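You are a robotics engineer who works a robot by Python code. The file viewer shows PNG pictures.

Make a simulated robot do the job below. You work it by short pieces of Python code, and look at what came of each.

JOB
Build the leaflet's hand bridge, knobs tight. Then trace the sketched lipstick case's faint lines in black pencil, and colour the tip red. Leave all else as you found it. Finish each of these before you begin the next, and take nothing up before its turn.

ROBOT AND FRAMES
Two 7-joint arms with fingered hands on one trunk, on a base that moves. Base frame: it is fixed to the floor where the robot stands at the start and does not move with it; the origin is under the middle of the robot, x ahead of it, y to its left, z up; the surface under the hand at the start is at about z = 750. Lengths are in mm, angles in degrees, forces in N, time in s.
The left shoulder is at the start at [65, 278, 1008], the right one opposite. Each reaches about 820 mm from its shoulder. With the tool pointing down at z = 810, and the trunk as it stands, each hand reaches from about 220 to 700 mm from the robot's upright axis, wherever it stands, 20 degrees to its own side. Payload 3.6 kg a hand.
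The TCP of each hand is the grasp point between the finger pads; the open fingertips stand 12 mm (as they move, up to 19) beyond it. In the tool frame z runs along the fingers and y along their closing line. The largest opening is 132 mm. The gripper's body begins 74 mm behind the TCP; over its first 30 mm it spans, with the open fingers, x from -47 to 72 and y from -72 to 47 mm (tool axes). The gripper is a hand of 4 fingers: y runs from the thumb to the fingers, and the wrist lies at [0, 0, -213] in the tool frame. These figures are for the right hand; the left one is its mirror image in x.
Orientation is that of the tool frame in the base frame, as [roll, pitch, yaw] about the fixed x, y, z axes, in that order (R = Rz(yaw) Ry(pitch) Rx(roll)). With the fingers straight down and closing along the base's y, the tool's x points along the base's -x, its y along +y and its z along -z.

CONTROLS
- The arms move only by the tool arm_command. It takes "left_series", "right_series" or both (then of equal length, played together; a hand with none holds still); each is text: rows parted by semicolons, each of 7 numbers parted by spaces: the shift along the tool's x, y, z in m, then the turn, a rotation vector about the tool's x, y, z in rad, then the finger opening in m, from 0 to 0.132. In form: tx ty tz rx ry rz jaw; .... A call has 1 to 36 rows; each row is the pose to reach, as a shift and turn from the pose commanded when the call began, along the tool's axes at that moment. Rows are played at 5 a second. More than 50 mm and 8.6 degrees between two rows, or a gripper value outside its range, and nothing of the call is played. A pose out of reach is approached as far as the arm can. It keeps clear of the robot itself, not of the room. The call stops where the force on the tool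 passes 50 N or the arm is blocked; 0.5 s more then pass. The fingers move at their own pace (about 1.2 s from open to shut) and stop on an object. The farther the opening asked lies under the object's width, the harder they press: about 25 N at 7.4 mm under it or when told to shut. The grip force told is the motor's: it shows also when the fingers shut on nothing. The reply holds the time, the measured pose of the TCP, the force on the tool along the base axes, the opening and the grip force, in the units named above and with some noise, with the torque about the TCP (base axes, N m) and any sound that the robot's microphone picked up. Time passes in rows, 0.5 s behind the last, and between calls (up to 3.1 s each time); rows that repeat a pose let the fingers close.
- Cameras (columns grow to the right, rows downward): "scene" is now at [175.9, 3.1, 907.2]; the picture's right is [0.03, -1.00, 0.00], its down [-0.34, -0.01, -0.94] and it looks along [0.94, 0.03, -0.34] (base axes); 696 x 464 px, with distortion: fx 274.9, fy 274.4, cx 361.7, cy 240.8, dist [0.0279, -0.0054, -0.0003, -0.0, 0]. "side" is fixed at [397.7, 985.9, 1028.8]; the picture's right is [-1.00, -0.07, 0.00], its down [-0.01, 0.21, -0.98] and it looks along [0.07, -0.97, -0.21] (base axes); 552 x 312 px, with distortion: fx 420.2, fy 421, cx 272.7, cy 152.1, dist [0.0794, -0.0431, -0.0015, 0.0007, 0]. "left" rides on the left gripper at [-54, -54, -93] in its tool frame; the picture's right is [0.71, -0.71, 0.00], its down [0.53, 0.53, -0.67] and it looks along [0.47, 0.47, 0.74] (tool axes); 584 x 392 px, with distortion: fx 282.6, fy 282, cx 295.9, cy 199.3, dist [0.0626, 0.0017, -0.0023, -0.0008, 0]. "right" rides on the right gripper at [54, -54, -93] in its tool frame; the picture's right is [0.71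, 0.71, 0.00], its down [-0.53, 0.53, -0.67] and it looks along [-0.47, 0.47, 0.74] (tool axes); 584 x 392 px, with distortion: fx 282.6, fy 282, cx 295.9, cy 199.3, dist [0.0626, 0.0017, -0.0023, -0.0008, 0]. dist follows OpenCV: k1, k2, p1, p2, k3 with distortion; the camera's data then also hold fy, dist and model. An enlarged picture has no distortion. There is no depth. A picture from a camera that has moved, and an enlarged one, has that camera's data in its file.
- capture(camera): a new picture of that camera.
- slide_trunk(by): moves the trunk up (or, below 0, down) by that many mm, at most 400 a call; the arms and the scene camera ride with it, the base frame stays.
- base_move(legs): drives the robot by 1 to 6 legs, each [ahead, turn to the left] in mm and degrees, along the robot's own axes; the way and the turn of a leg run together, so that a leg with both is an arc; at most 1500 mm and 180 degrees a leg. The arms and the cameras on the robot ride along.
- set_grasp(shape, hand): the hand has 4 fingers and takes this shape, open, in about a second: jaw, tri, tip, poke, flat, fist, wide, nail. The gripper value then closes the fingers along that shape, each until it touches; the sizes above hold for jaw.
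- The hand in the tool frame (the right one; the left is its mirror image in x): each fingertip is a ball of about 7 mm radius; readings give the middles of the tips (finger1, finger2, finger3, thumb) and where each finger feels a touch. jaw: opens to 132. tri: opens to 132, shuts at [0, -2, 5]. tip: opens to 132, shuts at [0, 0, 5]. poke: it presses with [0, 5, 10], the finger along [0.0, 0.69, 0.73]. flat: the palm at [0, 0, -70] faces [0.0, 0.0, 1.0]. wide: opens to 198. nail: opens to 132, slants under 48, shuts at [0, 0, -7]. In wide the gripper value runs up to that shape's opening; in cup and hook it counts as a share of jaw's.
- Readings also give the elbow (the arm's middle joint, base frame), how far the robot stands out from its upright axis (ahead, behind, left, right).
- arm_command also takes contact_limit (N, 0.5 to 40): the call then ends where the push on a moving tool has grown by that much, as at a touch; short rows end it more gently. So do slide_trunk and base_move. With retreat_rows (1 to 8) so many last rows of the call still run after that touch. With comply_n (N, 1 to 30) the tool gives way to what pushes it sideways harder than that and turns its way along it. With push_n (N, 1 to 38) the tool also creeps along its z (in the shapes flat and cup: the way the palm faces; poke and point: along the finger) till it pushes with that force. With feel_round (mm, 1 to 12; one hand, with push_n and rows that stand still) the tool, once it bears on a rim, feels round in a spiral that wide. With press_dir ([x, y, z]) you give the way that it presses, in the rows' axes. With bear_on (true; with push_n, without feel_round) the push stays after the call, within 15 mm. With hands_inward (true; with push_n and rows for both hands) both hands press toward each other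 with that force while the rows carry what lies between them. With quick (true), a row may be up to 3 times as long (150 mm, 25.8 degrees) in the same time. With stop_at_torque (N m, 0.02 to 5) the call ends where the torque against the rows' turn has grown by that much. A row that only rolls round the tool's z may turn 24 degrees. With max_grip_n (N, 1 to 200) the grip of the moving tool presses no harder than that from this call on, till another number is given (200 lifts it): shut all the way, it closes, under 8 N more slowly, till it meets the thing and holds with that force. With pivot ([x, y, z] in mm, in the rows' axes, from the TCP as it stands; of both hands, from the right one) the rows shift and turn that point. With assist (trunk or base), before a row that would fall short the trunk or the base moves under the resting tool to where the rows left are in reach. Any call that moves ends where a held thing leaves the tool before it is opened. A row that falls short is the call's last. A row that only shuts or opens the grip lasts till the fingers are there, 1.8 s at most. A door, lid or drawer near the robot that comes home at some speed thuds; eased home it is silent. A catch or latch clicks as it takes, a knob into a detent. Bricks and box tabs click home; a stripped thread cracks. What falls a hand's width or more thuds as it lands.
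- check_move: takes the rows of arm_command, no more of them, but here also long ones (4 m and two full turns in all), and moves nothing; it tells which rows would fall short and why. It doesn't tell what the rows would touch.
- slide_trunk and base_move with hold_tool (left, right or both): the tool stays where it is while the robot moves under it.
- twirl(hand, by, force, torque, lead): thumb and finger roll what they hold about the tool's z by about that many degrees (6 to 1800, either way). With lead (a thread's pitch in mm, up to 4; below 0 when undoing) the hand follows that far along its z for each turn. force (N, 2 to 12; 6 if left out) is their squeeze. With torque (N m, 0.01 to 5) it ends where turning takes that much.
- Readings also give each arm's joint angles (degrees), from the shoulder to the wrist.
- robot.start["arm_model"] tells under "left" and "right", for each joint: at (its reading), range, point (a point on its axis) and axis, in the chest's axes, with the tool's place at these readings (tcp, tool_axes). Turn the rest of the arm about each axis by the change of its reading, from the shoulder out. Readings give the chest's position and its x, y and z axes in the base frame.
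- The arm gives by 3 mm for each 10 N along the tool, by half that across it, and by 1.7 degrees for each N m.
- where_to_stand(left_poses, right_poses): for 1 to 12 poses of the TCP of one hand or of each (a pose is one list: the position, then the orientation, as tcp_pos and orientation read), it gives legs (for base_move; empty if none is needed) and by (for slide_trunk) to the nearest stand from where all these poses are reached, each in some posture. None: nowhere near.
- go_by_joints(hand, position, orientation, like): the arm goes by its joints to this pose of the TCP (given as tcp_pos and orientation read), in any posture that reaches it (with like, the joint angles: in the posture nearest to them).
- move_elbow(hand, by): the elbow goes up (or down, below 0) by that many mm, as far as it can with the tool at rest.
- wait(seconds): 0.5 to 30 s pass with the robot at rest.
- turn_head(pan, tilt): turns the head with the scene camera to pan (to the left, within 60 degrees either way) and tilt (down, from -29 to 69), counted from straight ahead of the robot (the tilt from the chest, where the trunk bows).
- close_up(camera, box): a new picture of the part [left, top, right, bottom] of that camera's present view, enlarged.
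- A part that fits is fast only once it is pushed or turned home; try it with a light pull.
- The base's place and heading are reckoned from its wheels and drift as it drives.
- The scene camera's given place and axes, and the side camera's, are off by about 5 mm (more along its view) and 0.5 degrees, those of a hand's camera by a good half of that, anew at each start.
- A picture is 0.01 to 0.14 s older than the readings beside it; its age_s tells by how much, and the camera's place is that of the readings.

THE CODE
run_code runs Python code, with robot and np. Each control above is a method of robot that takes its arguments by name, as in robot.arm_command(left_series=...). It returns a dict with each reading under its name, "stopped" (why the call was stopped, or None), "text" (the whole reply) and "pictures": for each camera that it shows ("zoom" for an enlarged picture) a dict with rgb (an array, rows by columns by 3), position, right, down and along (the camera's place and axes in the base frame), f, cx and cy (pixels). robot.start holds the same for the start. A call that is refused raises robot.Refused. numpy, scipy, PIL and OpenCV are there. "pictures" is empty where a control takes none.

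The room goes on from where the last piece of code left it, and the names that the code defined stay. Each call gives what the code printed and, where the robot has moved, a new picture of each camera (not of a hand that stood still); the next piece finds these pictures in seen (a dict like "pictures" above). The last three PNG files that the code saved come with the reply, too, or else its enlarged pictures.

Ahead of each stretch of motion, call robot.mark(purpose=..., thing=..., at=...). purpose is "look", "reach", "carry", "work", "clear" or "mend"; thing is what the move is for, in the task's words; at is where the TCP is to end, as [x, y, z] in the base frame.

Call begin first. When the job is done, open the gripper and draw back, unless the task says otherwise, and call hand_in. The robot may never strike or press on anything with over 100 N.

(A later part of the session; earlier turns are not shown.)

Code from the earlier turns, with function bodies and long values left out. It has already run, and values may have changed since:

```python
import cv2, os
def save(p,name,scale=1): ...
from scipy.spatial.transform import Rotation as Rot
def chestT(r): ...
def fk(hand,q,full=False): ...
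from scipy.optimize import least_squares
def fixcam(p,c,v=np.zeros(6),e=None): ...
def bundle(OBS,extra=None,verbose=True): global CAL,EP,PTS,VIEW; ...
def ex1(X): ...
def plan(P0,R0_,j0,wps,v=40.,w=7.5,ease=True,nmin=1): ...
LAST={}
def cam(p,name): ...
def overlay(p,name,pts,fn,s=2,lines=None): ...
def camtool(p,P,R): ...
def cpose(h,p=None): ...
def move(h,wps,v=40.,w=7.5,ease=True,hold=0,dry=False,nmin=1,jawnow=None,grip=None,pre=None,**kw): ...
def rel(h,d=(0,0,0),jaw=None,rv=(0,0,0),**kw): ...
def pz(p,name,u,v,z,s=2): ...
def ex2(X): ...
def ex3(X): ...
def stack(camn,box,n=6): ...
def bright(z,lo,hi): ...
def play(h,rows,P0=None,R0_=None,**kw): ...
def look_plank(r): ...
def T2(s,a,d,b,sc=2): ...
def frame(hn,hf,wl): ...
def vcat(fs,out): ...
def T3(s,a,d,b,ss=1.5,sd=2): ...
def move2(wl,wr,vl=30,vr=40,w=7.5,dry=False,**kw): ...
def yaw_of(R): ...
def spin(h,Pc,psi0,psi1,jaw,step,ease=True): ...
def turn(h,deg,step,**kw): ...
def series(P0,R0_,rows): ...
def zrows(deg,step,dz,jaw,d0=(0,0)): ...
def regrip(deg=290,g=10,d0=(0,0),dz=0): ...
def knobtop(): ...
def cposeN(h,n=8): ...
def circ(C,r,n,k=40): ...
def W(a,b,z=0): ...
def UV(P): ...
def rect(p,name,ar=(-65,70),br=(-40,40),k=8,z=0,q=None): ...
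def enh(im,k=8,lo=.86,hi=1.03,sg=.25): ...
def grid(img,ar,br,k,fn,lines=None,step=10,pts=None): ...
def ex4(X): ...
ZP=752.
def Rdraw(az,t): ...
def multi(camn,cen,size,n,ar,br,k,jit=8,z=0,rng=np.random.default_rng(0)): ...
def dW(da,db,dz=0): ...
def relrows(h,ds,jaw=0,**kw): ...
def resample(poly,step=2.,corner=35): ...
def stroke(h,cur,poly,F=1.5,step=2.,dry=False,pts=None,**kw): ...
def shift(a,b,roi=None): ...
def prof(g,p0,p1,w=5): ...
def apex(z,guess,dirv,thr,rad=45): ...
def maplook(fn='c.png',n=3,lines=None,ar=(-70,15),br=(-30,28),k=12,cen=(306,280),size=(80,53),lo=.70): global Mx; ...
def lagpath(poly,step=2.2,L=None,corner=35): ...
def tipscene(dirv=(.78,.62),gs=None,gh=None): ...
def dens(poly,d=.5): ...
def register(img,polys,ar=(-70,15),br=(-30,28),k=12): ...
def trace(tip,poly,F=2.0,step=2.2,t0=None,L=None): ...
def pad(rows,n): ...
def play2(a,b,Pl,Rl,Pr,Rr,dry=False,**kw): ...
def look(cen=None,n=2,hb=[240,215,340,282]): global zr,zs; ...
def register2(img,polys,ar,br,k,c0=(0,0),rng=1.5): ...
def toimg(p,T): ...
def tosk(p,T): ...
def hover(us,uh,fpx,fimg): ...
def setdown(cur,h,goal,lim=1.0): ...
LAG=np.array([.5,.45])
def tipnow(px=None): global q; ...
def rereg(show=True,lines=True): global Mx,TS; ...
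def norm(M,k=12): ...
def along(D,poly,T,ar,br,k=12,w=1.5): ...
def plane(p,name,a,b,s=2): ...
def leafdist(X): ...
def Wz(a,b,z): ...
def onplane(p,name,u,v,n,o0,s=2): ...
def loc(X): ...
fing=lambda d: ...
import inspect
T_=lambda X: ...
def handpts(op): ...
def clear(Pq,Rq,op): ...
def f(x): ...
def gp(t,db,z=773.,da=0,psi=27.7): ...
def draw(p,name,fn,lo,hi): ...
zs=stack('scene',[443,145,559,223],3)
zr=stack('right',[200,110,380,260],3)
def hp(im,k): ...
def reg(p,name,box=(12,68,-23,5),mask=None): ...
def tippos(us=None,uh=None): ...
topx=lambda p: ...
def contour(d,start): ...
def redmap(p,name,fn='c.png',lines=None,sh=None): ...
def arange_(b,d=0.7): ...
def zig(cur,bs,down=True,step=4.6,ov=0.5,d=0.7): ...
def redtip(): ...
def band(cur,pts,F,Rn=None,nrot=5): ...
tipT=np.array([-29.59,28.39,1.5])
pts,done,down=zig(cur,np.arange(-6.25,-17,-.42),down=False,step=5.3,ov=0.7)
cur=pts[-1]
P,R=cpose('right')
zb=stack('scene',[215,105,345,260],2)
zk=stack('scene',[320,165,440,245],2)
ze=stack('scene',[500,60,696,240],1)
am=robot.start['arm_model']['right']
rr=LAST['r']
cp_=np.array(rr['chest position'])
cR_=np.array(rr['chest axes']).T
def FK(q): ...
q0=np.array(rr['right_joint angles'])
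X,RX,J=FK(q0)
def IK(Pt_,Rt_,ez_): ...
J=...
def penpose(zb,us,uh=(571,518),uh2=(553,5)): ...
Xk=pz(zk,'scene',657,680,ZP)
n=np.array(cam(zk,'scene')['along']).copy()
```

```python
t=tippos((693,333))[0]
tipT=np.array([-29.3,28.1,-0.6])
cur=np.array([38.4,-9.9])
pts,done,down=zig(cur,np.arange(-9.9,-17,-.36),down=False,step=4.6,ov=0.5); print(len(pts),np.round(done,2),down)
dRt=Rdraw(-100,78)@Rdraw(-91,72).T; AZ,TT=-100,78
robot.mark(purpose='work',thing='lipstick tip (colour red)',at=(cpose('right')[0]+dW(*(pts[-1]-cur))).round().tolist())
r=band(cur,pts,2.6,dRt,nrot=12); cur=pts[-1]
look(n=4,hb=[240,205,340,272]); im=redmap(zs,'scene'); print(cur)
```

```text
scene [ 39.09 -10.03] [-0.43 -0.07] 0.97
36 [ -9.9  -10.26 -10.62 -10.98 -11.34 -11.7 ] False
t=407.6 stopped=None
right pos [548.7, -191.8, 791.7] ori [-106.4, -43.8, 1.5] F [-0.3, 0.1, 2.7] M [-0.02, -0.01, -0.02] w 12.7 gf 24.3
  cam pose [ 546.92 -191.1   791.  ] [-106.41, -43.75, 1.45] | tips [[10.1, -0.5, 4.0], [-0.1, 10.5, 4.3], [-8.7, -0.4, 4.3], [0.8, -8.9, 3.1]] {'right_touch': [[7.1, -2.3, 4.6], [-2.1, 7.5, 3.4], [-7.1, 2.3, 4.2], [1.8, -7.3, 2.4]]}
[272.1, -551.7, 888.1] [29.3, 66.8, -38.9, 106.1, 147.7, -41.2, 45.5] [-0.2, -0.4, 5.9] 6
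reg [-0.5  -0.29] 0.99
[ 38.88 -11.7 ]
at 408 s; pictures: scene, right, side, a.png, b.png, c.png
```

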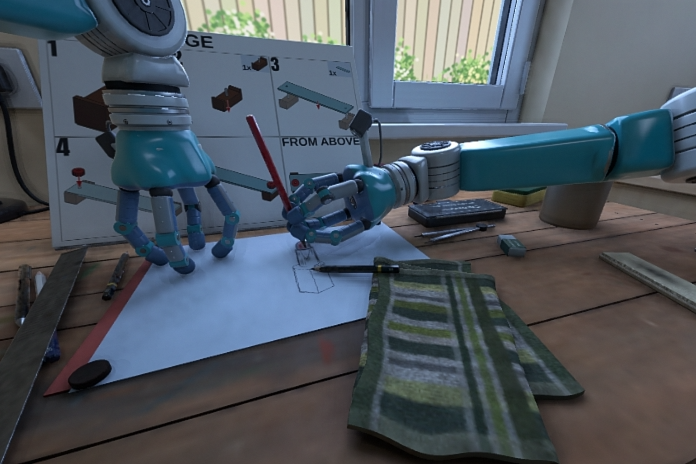

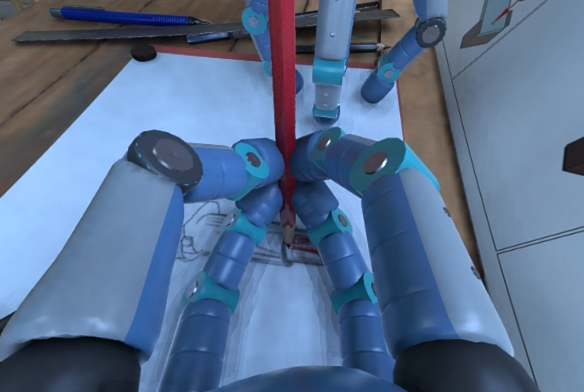

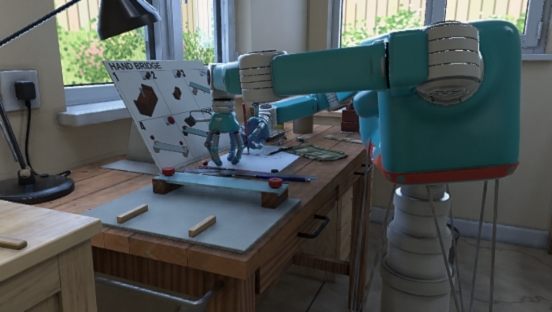

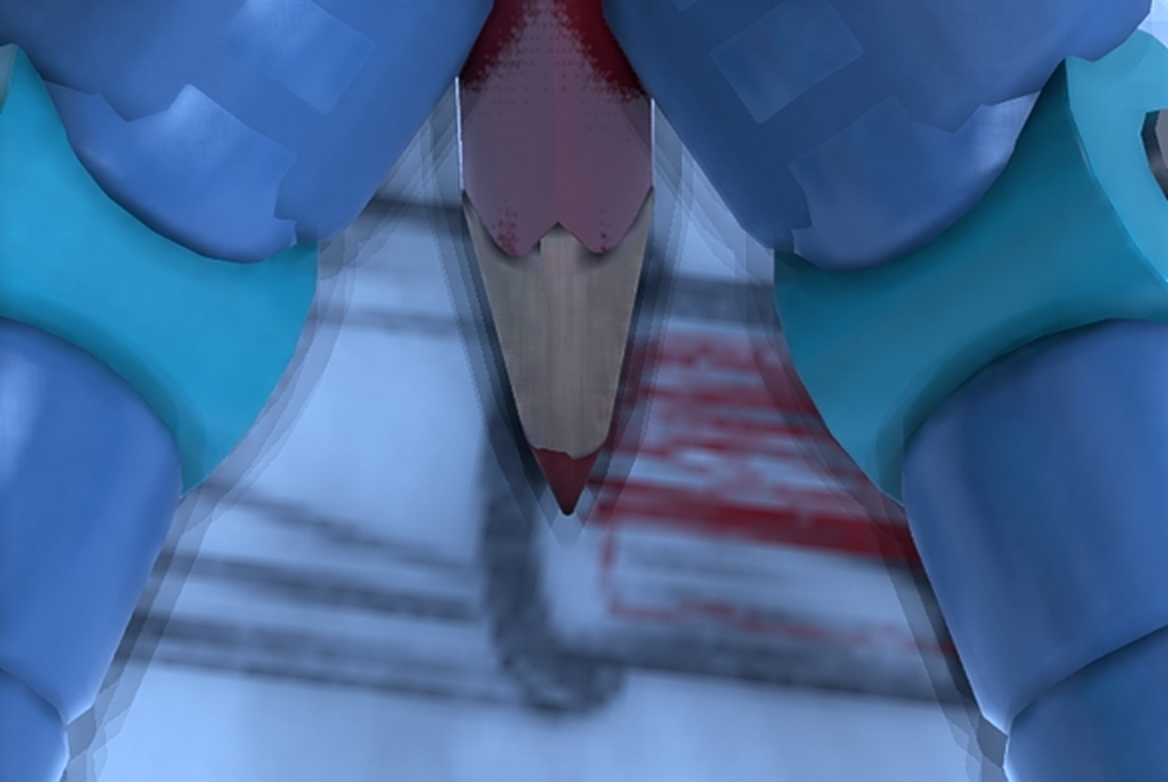

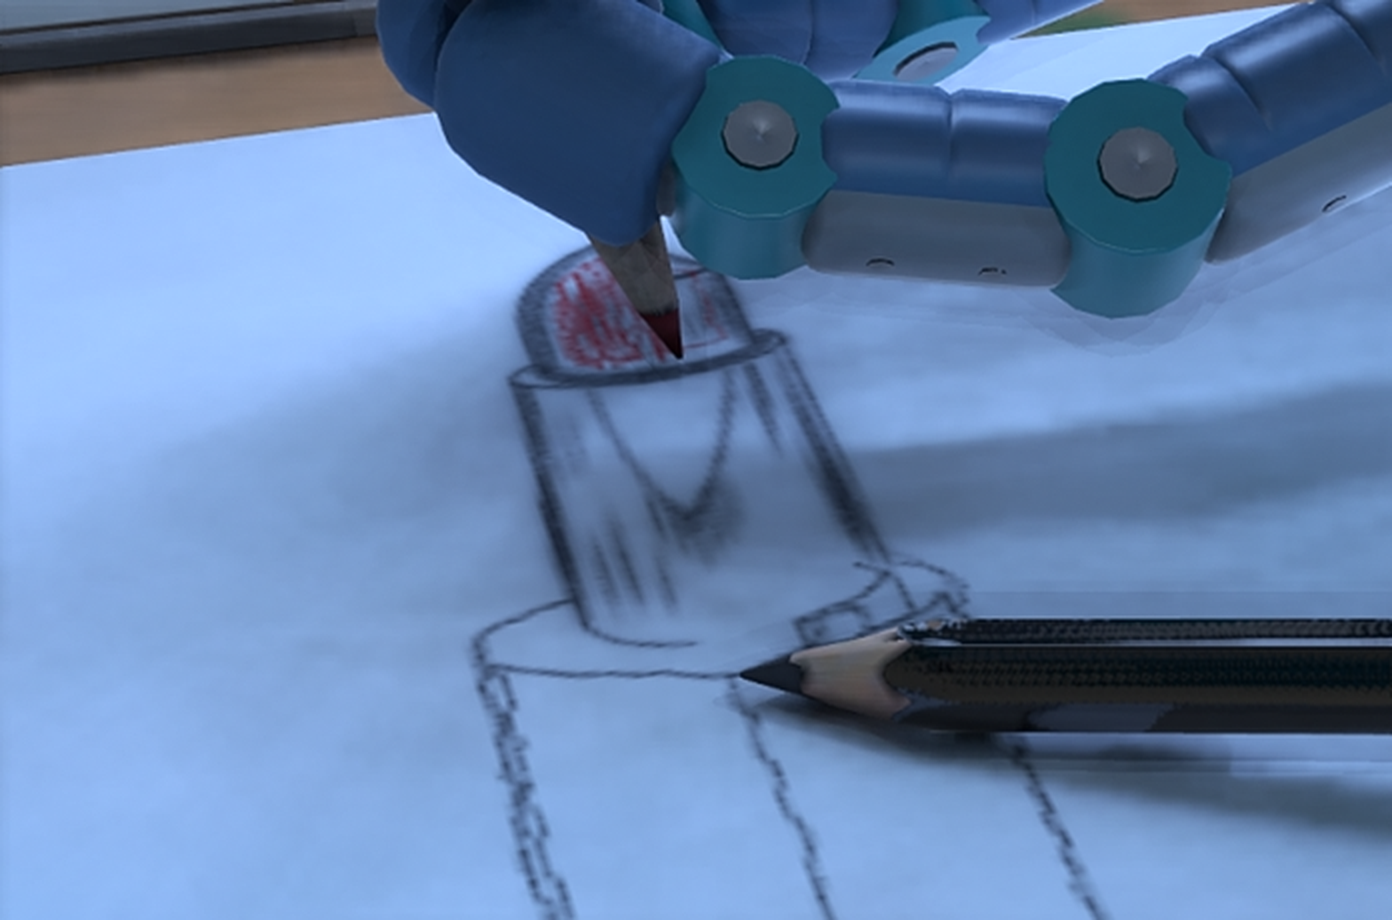

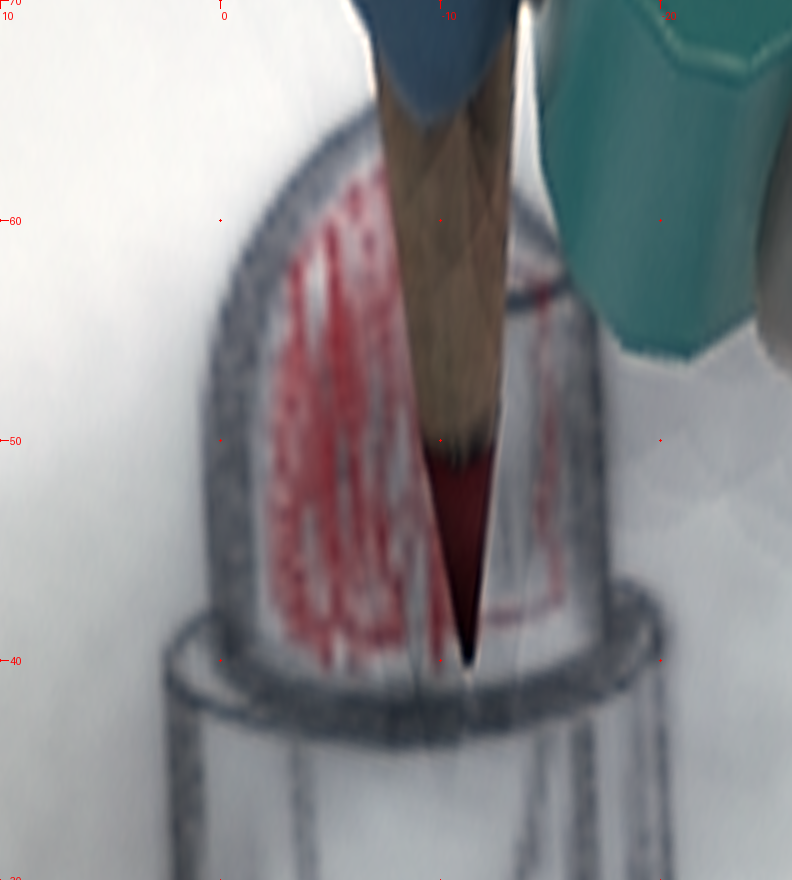

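```python
t=tippos((680,359))[0]
cur=np.array([39.2,-11.3])
pts,done,down=zig(cur,np.arange(-11.6,-17,-.37),down=False,step=4.6,ov=0.6); print(len(pts),np.round(done,2),down)
robot.mark(purpose='work',thing='lipstick tip (colour red)',at=(cpose('right')[0]+dW(*(pts[-1]-cur))).round().tolist())
r=band(cur,pts,2.7); cur=pts[-1]
look(n=4,hb=[240,205,340,272]); im=redmap(zs,'scene'); print(cur)
```

```text
scene [ 39.66 -11.28] [-0.5  -0.29] 0.99
32 [-11.6  -11.97 -12.34 -12.71 -13.08 -13.45] False
t=414.5 stopped=None
right pos [548.0, -192.1, 791.2] ori [-106.2, -43.8, 1.4] F [0.9, 1.3, 3.7] M [-0.04, -0.06, -0.02] w 12.9 gf 24.0
  cam pose [ 547.77 -192.43  792.18] [-106.44, -43.75, 1.43] | tips [[10.1, -0.5, 4.0], [-0.1, 10.5, 4.3], [-8.7, -0.4, 4.3], [-0.2, -9.8, 3.0]] {'right_touch': [[7.5, -1.8, 4.1], [-2.0, 8.3, 4.2], [-7.2, 1.6, 4.1], [1.9, -6.1, 3.4]]}
[270.6, -549.9, 882.5] [28.1, 66.2, -37.2, 106.0, 146.3, -42.1, 46.5] [-0.1, -0.8, 6.6] 6
reg [-0.43 -0.07] 0.98
[ 39.05 -13.45]
at 414 s; pictures: scene, side, a.png, b.png, c.png
```

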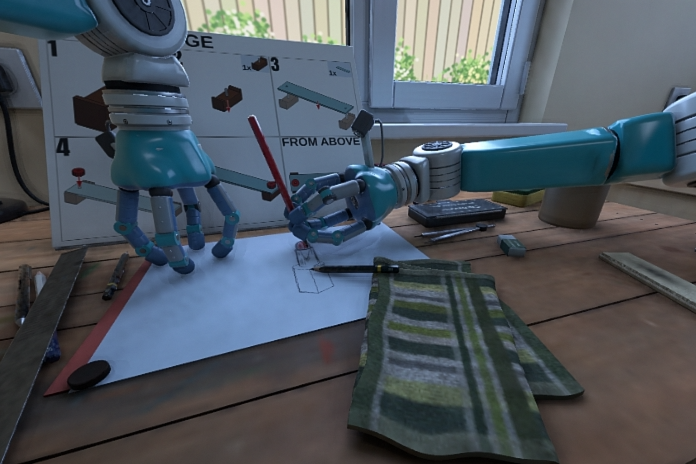

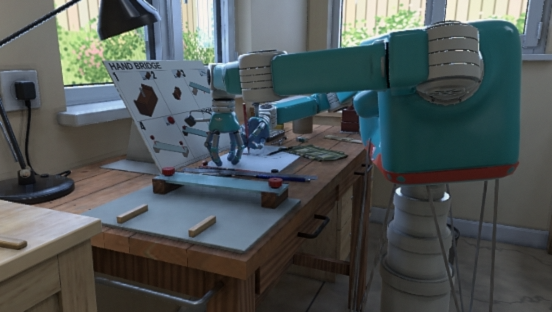

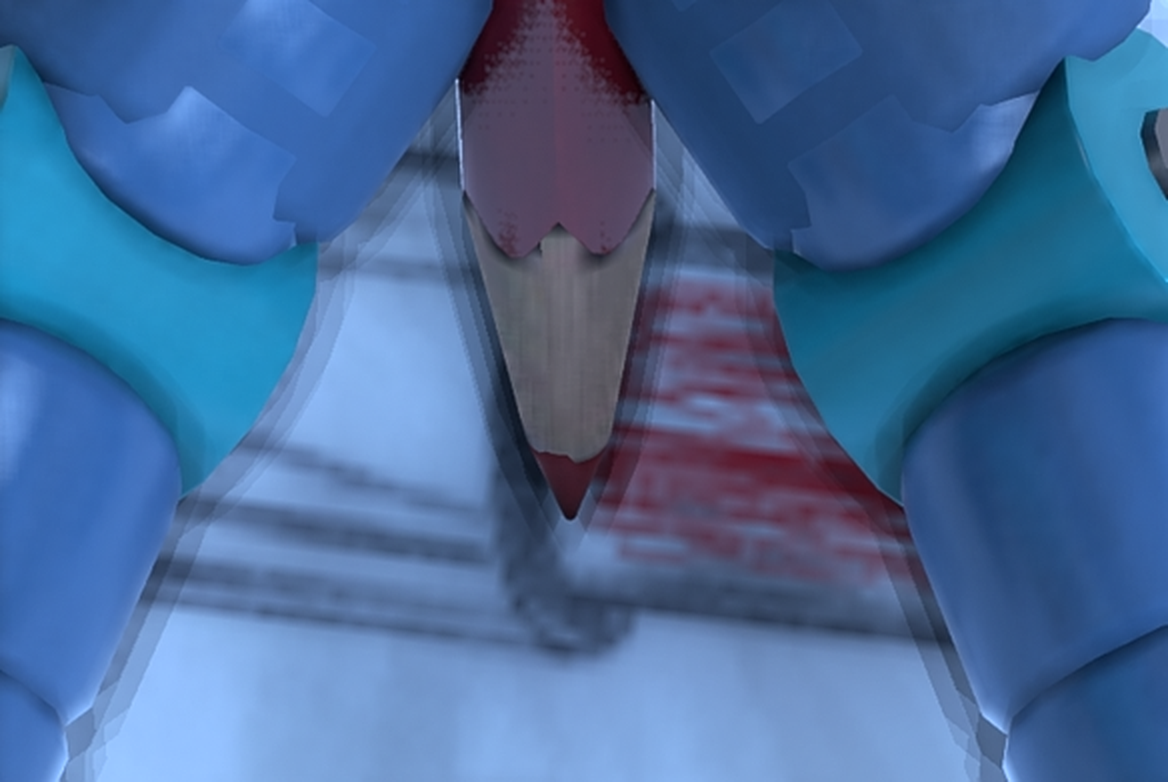

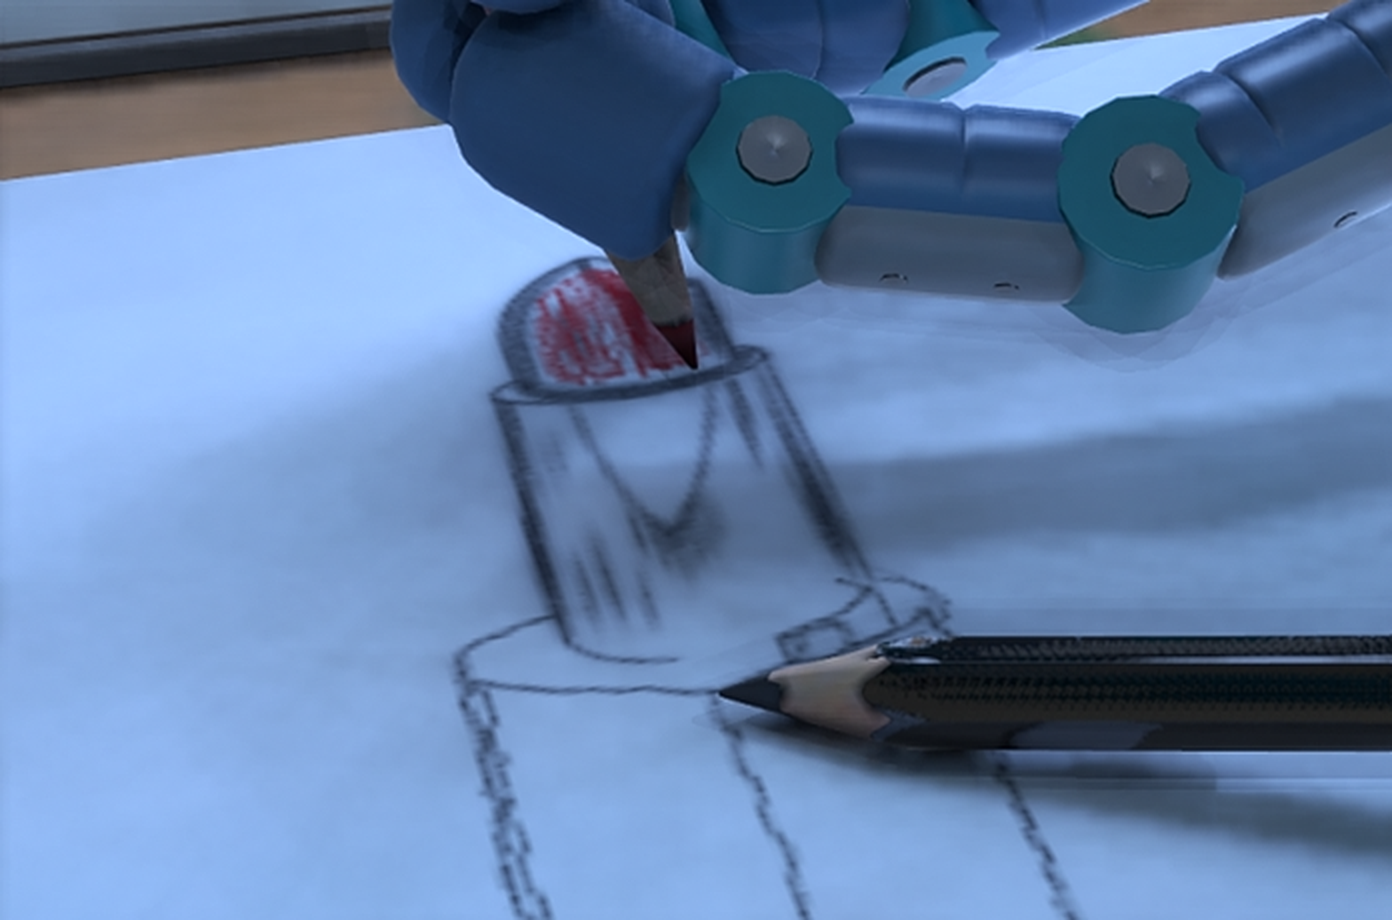

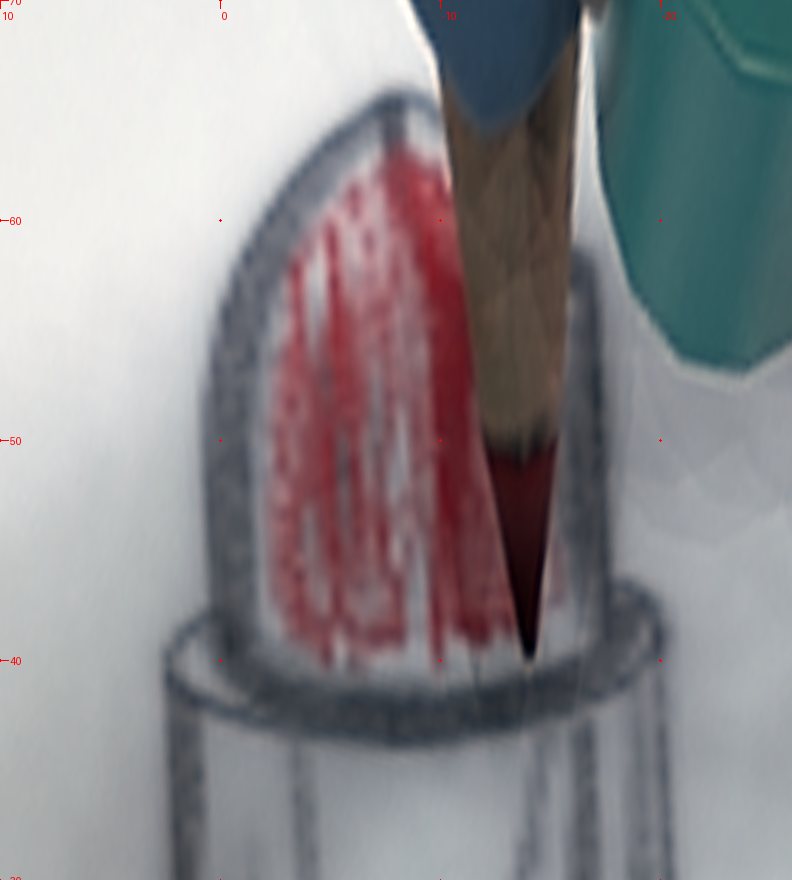

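```python
t=tippos((695,369))[0]
cur=np.array([39.3,-13.9])
pts,done,down=zig(cur,np.arange(-13.9,-16.75,-.34),down=False,step=5.2,ov=1.0,d=0.55); 
if not down: pts[-1]=pts[-1]+[0.8,0]
else: pts[-1]=pts[-1]-[0.8,0]
print(len(pts),np.round(done,2),down,np.round(pts[-8:],1))
robot.mark(purpose='work',thing='lipstick tip (colour red)',at=(cpose('right')[0]+dW(*(pts[-1]-cur))).round().tolist())
r=band(cur,pts,2.7); cur=pts[-1]
look(n=4,hb=[240,205,340,272]); im=redmap(zs,'scene'); print(cur)
```

```text
scene [ 40.04 -14.07] [-0.43 -0.07] 0.98
36 [-13.9  -14.24 -14.58 -14.92 -15.26 -15.6  -15.94 -16.28] False [[ 44.  -15.9]
 [ 48.9 -15.9]
 [ 53.8 -15.9]
 [ 58.7 -15.9]
 [ 53.9 -16.3]
 [ 49.  -16.3]
 [ 44.2 -16.3]
 [ 40.2 -16.3]]
t=422.2 stopped=None
right pos [547.6, -194.8, 790.1] ori [-106.2, -43.8, 1.4] F [0.4, -0.1, 2.2] M [-0.03, 0.01, 0.01] w 13.0 gf 23.9
  cam pose [ 546.9  -195.    789.48] [-106.42, -43.71, 1.51] | tips [[10.1, -0.5, 4.0], [-0.1, 10.5, 4.3], [-8.7, -0.4, 4.3], [0.1, -8.3, 2.7]] {'right_touch': [[7.1, -2.3, 3.7], [-2.0, 8.2, 3.7], [-6.9, 1.7, 3.7], [1.9, -6.7, 3.1]]}
[266.9, -547.2, 879.3] [27.0, 65.4, -35.4, 105.7, 144.7, -43.2, 47.7] [0.3, -1.8, 6.6] 6
reg [-0.43 -0.14] 0.98
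[ 40.2  -16.28]
at 422 s; pictures: scene, side, a.png, b.png, c.png
```

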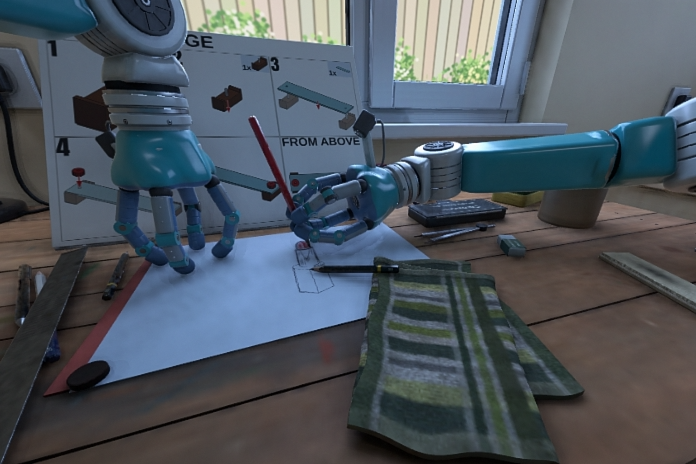

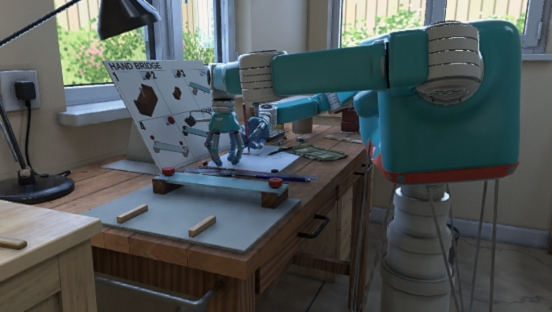

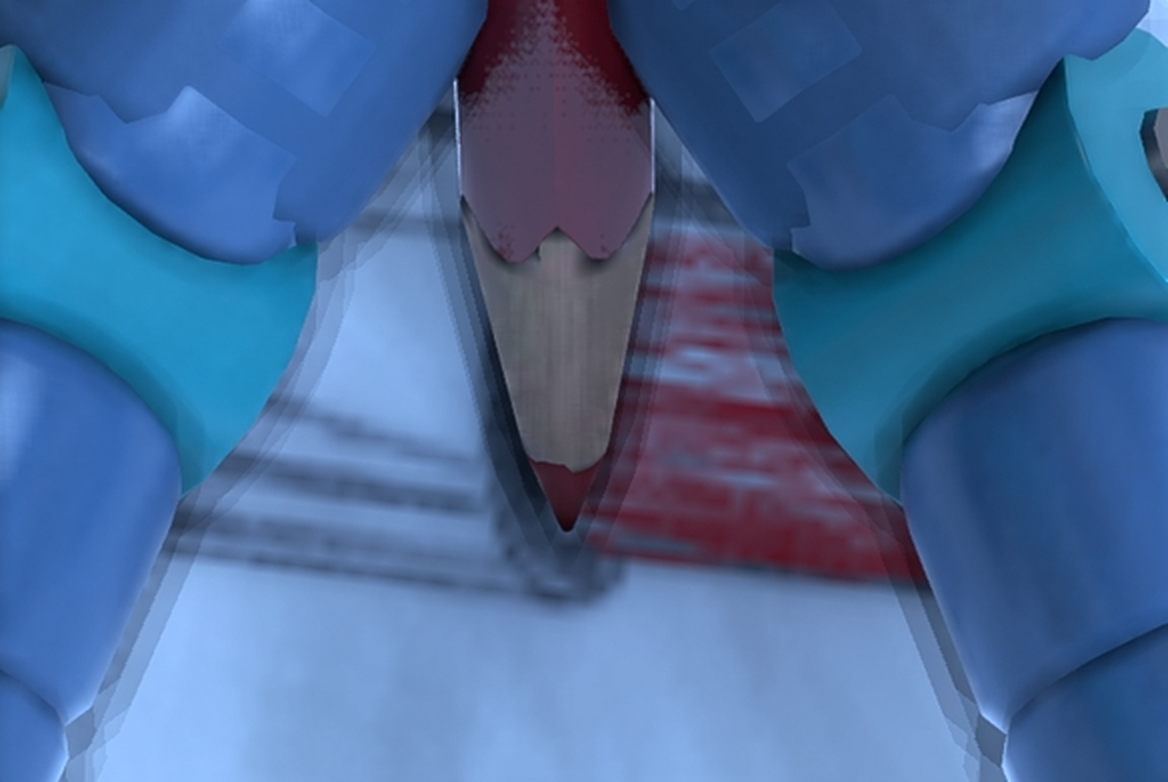

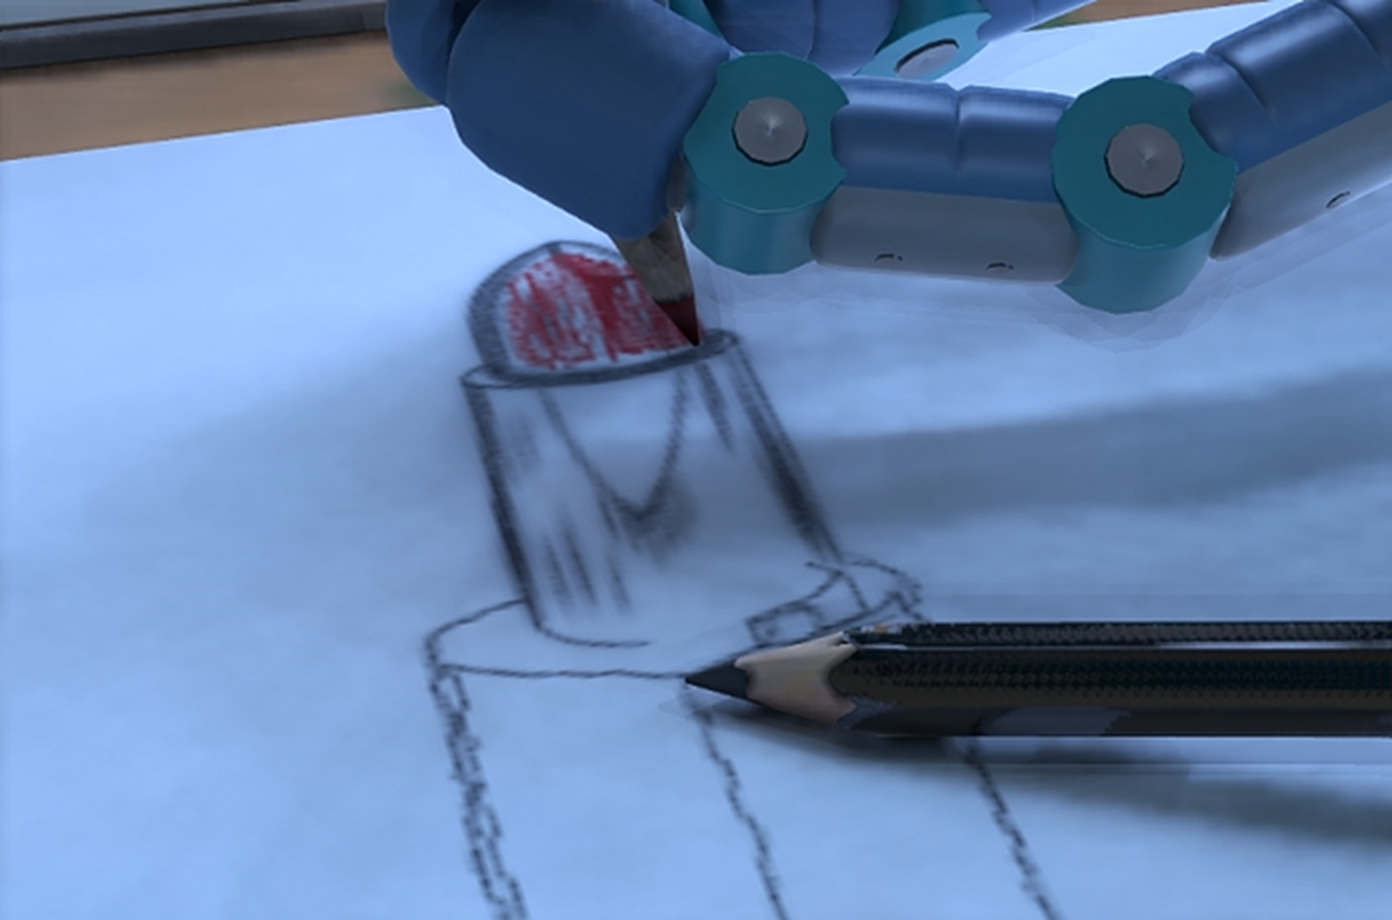

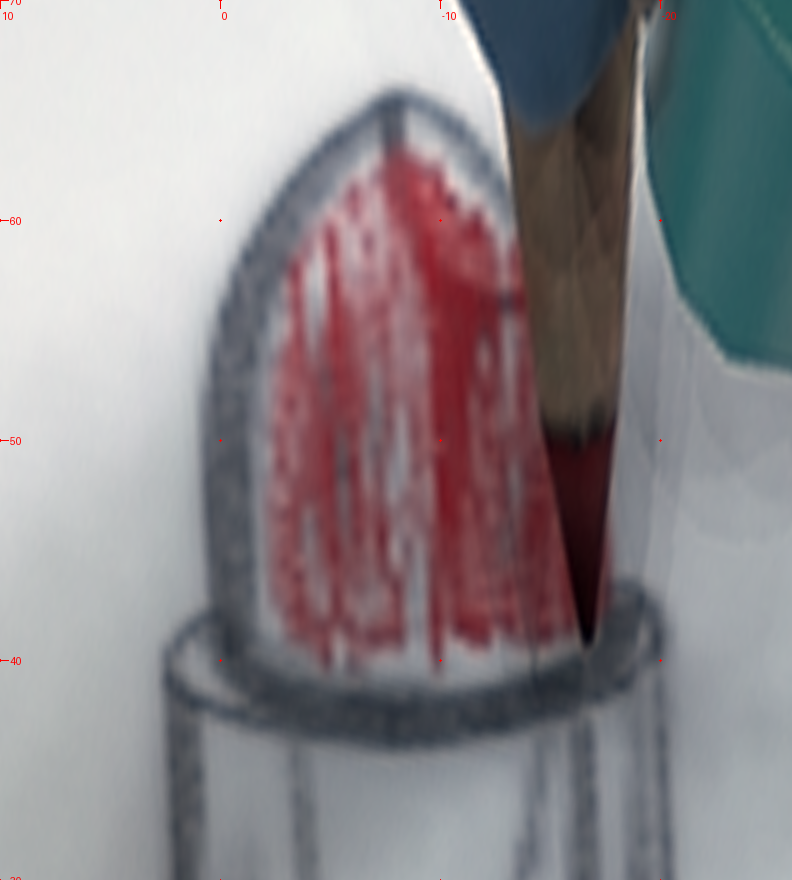

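```python
t=tippos((696,346))[0]
def cpath(d):
    c=contour(d,np.array([58,-17.]))  # starts at top right corner, runs over the apex, down the left side, along the base
    j=np.argmin(np.linalg.norm(c-[40.2,-17.7],axis=1)); p=c[:j+1]
    p=cv2.approxPolyDP((p*100).astype(np.int32).reshape(-1,1,2),12,False)[:,0,:]/100.
    return p
p1=cpath(1.5)[::-1]; print(p1.round(1).tolist())
pts,t1=lagpath([t]+list(p1[1:]),2.9,LAG); print(len(pts),np.round(pts,1).tolist())
```

```text
scene [ 40.61 -16.66] [-0.43 -0.14] 0.98
[[41.4, -16.2], [41.0, -15.4], [40.3, -12.8], [39.9, -9.4], [40.0, -6.2], [40.4, -3.5], [41.1, -1.7], [44.2, -1.4], [50.0, -1.2], [53.9, -1.4], [56.0, -1.9], [57.8, -2.7], [59.5, -3.9], [61.2, -5.4], [63.8, -8.4], [63.5, -8.9], [59.6, -12.3], [57.0, -15.3]]
23 [[40.8, -15.8], [40.4, -13.1], [40.0, -10.4], [39.9, -7.6], [40.2, -4.9], [40.9, -2.2], [41.2, -1.3], [42.0, -1.6], [44.6, -1.3], [47.3, -1.3], [49.9, -1.2], [52.6, -1.3], [55.2, -1.7], [57.6, -2.6], [59.8, -4.1], [61.7, -6.0], [63.5, -8.0], [64.1, -8.7], [63.2, -9.1], [61.2, -10.9], [59.1, -12.8], [57.3, -14.9], [56.7, -15.6]]
at 422 s; pictures: none, as the robot has not moved
```

```python
p2=cpath(0.95)
def chop(tip,poly,step):
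    poly=list(poly)
    while len(lagpath([tip]+poly,step,LAG)[0])>36: poly=poly[:-1]
    return poly
poly=chop(t,list(p1[1:])+list(p2),2.9); print(np.round(poly[-6:],1))
robot.mark(purpose='work',thing='lipstick tip (colour red)',at=(cpose('right')[0]+dW(*(poly[-1]-t))).round().tolist())
r=trace(t,poly,F=2.6,step=2.9,t0=(-1,0)); print(r['right_elbow'],r['left_ft_force'])
look(n=4,hb=[240,205,340,272]); im=redmap(zs,'scene',lines=[np.array(poly)])
```

```text
[[ 60.5 -12.2]
 [ 63.9  -9.2]
 [ 64.3  -8.2]
 [ 61.4  -4.8]
 [ 59.7  -3.3]
 [ 58.   -2.2]]
36 rows
t=429.9 stopped=None
right pos [568.7, -186.9, 790.4] ori [-106.2, -43.8, 1.4] F [0.4, 0.5, 2.8] M [-0.02, -0.01, 0.02] w 12.9 gf 23.9
  cam pose [ 568.03 -187.41  788.78] [-106.43, -43.72, 1.5] | tips [[10.1, -0.5, 4.0], [-0.1, 10.5, 4.3], [-8.7, -0.4, 4.3], [0.1, -8.3, 2.7]] {'right_touch': [[6.7, -2.3, 4.3], [-1.7, 7.7, 3.7], [-7.1, 1.7, 4.2], [1.8, -6.5, 2.7]]}
[284.1, -537.3, 876.2] [0.6, -0.8, 5.6]
reg [-0.29  0.14] 0.97
at 430 s; pictures: scene, right, side, a.png, b.png, c.png
```

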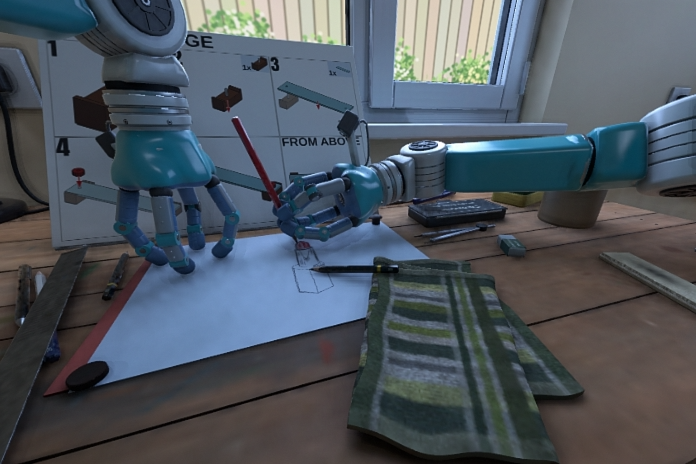

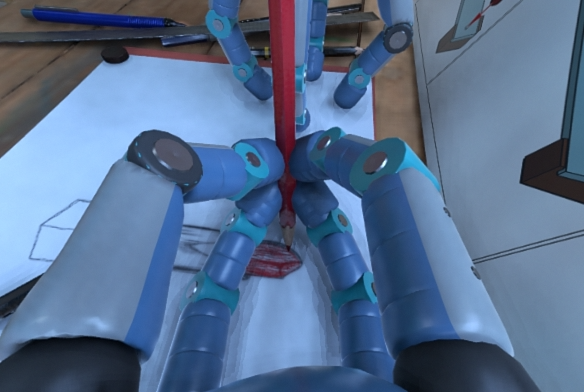

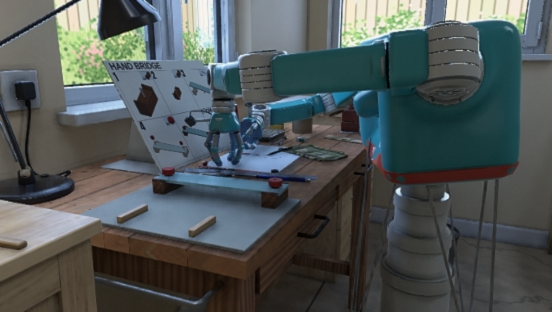

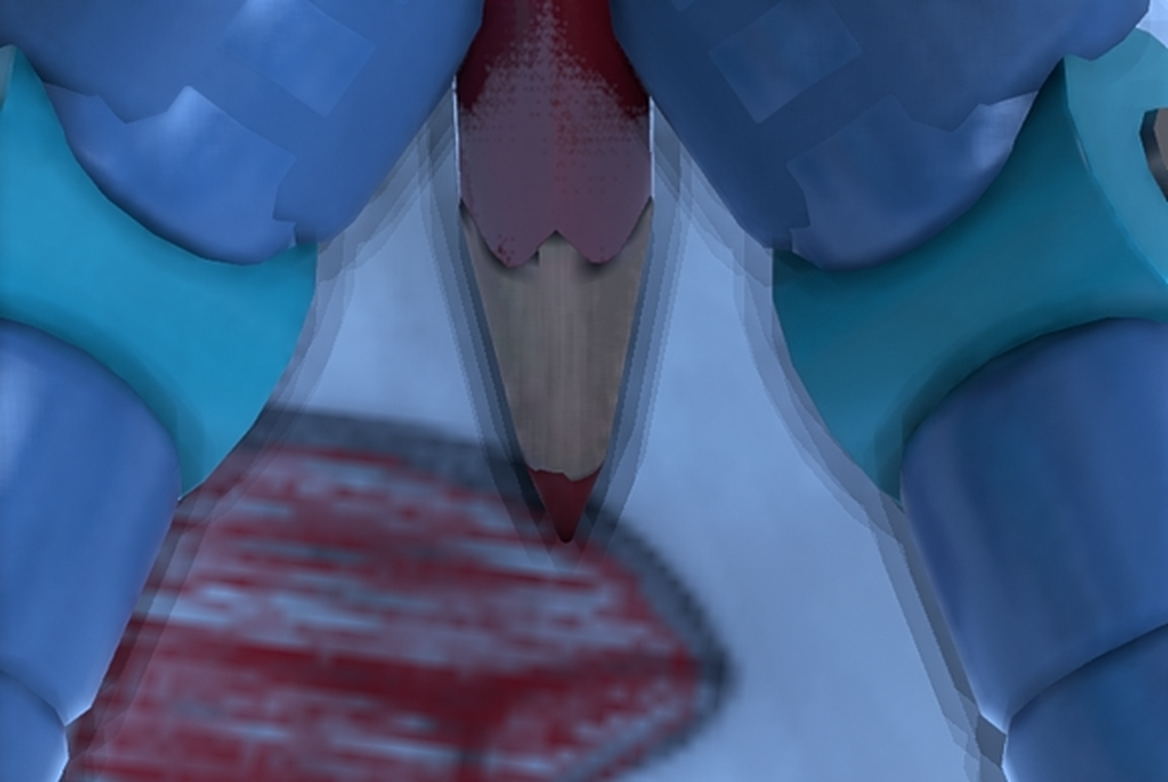

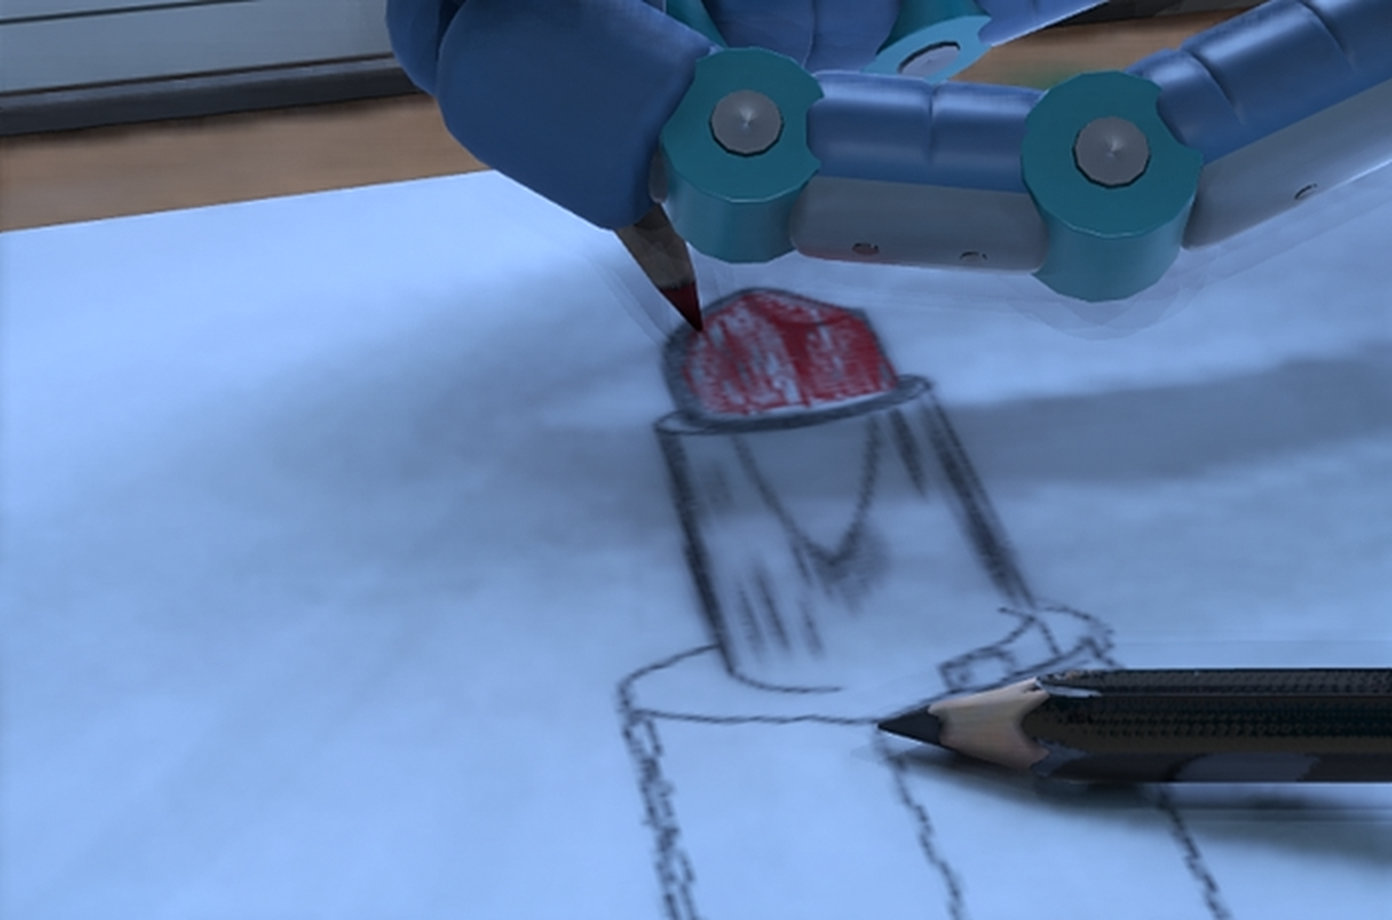

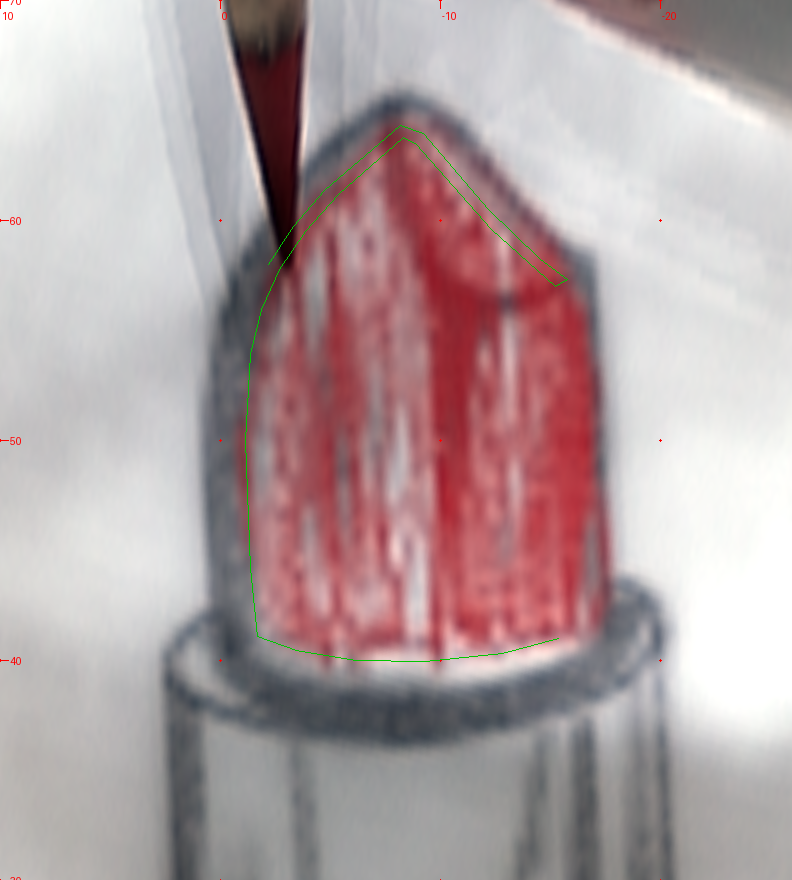

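```python
t=tippos((701,330))[0]
def part(d,amax=None,left=True,base=True):
    p=cpath(d); i=np.argmax(p[:,0]); p=p[i:]
    j=np.argmin(np.linalg.norm(p-[40.2,-0.3],axis=1))
    L_=p[:j+1]; B_=p[j:]
    if amax is not None: L_=np.vstack([[amax,np.interp(-amax,-L_[:,0],L_[:,1])],L_[L_[:,0]<amax-.8]])
    return L_,B_
La,Ba=part(1.05,56); Lb,Bb=part(0.5,63.5); Lc,Bc=part(1.75,61.5)
poly=list(La)+list(Ba[1:])+list(Bb[::-1])+list(Lb[::-1][1:])+list(Lc)
poly=[q+[-.15,.15] for q in poly]
poly=chop(t,poly,3.1); print(np.round(poly,1).tolist())
robot.mark(purpose='work',thing='lipstick tip (colour red)',at=(cpose('right')[0]+dW(*(poly[-1]-t))).round().tolist())
r=trace(t,poly,F=2.6,step=3.1); print(r['right_elbow'],r['left_ft_force'])
look(n=4,hb=[240,205,340,272]); im=redmap(zs,'scene',lines=[np.array(poly)])
```

```text
scene [57.88 -3.2 ] [-0.29  0.14] 0.97
[[55.8, -1.3], [53.4, -0.7], [49.8, -0.6], [44.5, -0.7], [40.7, -1.1], [39.9, -3.0], [39.4, -6.0], [39.3, -8.7], [39.7, -12.6], [40.4, -15.4], [41.1, -16.5], [40.7, -17.0], [39.9, -15.6], [39.1, -12.3], [38.7, -8.6], [38.8, -5.9], [39.3, -3.2], [39.8, -1.5], [40.4, -0.6], [43.9, -0.2], [50.4, -0.0], [53.8, -0.2], [56.2, -0.8], [58.1, -1.7], [59.8, -2.8], [61.5, -4.3], [63.4, -6.4]]
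35 rows
t=437.4 stopped=None
right pos [573.5, -193.3, 789.3] ori [-106.2, -43.7, 1.4] F [0.7, 0.9, 2.7] M [-0.02, -0.01, -0.01] w 12.9 gf 24.1
  cam pose [ 572.74 -193.35  788.34] [-106.46, -43.71, 1.5] | tips [[10.1, -0.5, 4.0], [-0.1, 10.5, 4.3], [-8.7, -0.4, 4.3], [-0.7, -10.0, 2.8]] {'right_touch': [[6.7, -1.7, 4.0], [-1.2, 7.1, 4.2], [-6.8, 2.1, 4.3], [2.2, -7.2, 2.6]]}
[283.9, -535.2, 872.7] [0.1, -0.5, 5.2]
reg [0.14 0.21] 0.97
at 437 s; pictures: scene, right, side, a.png, b.png, c.png
```

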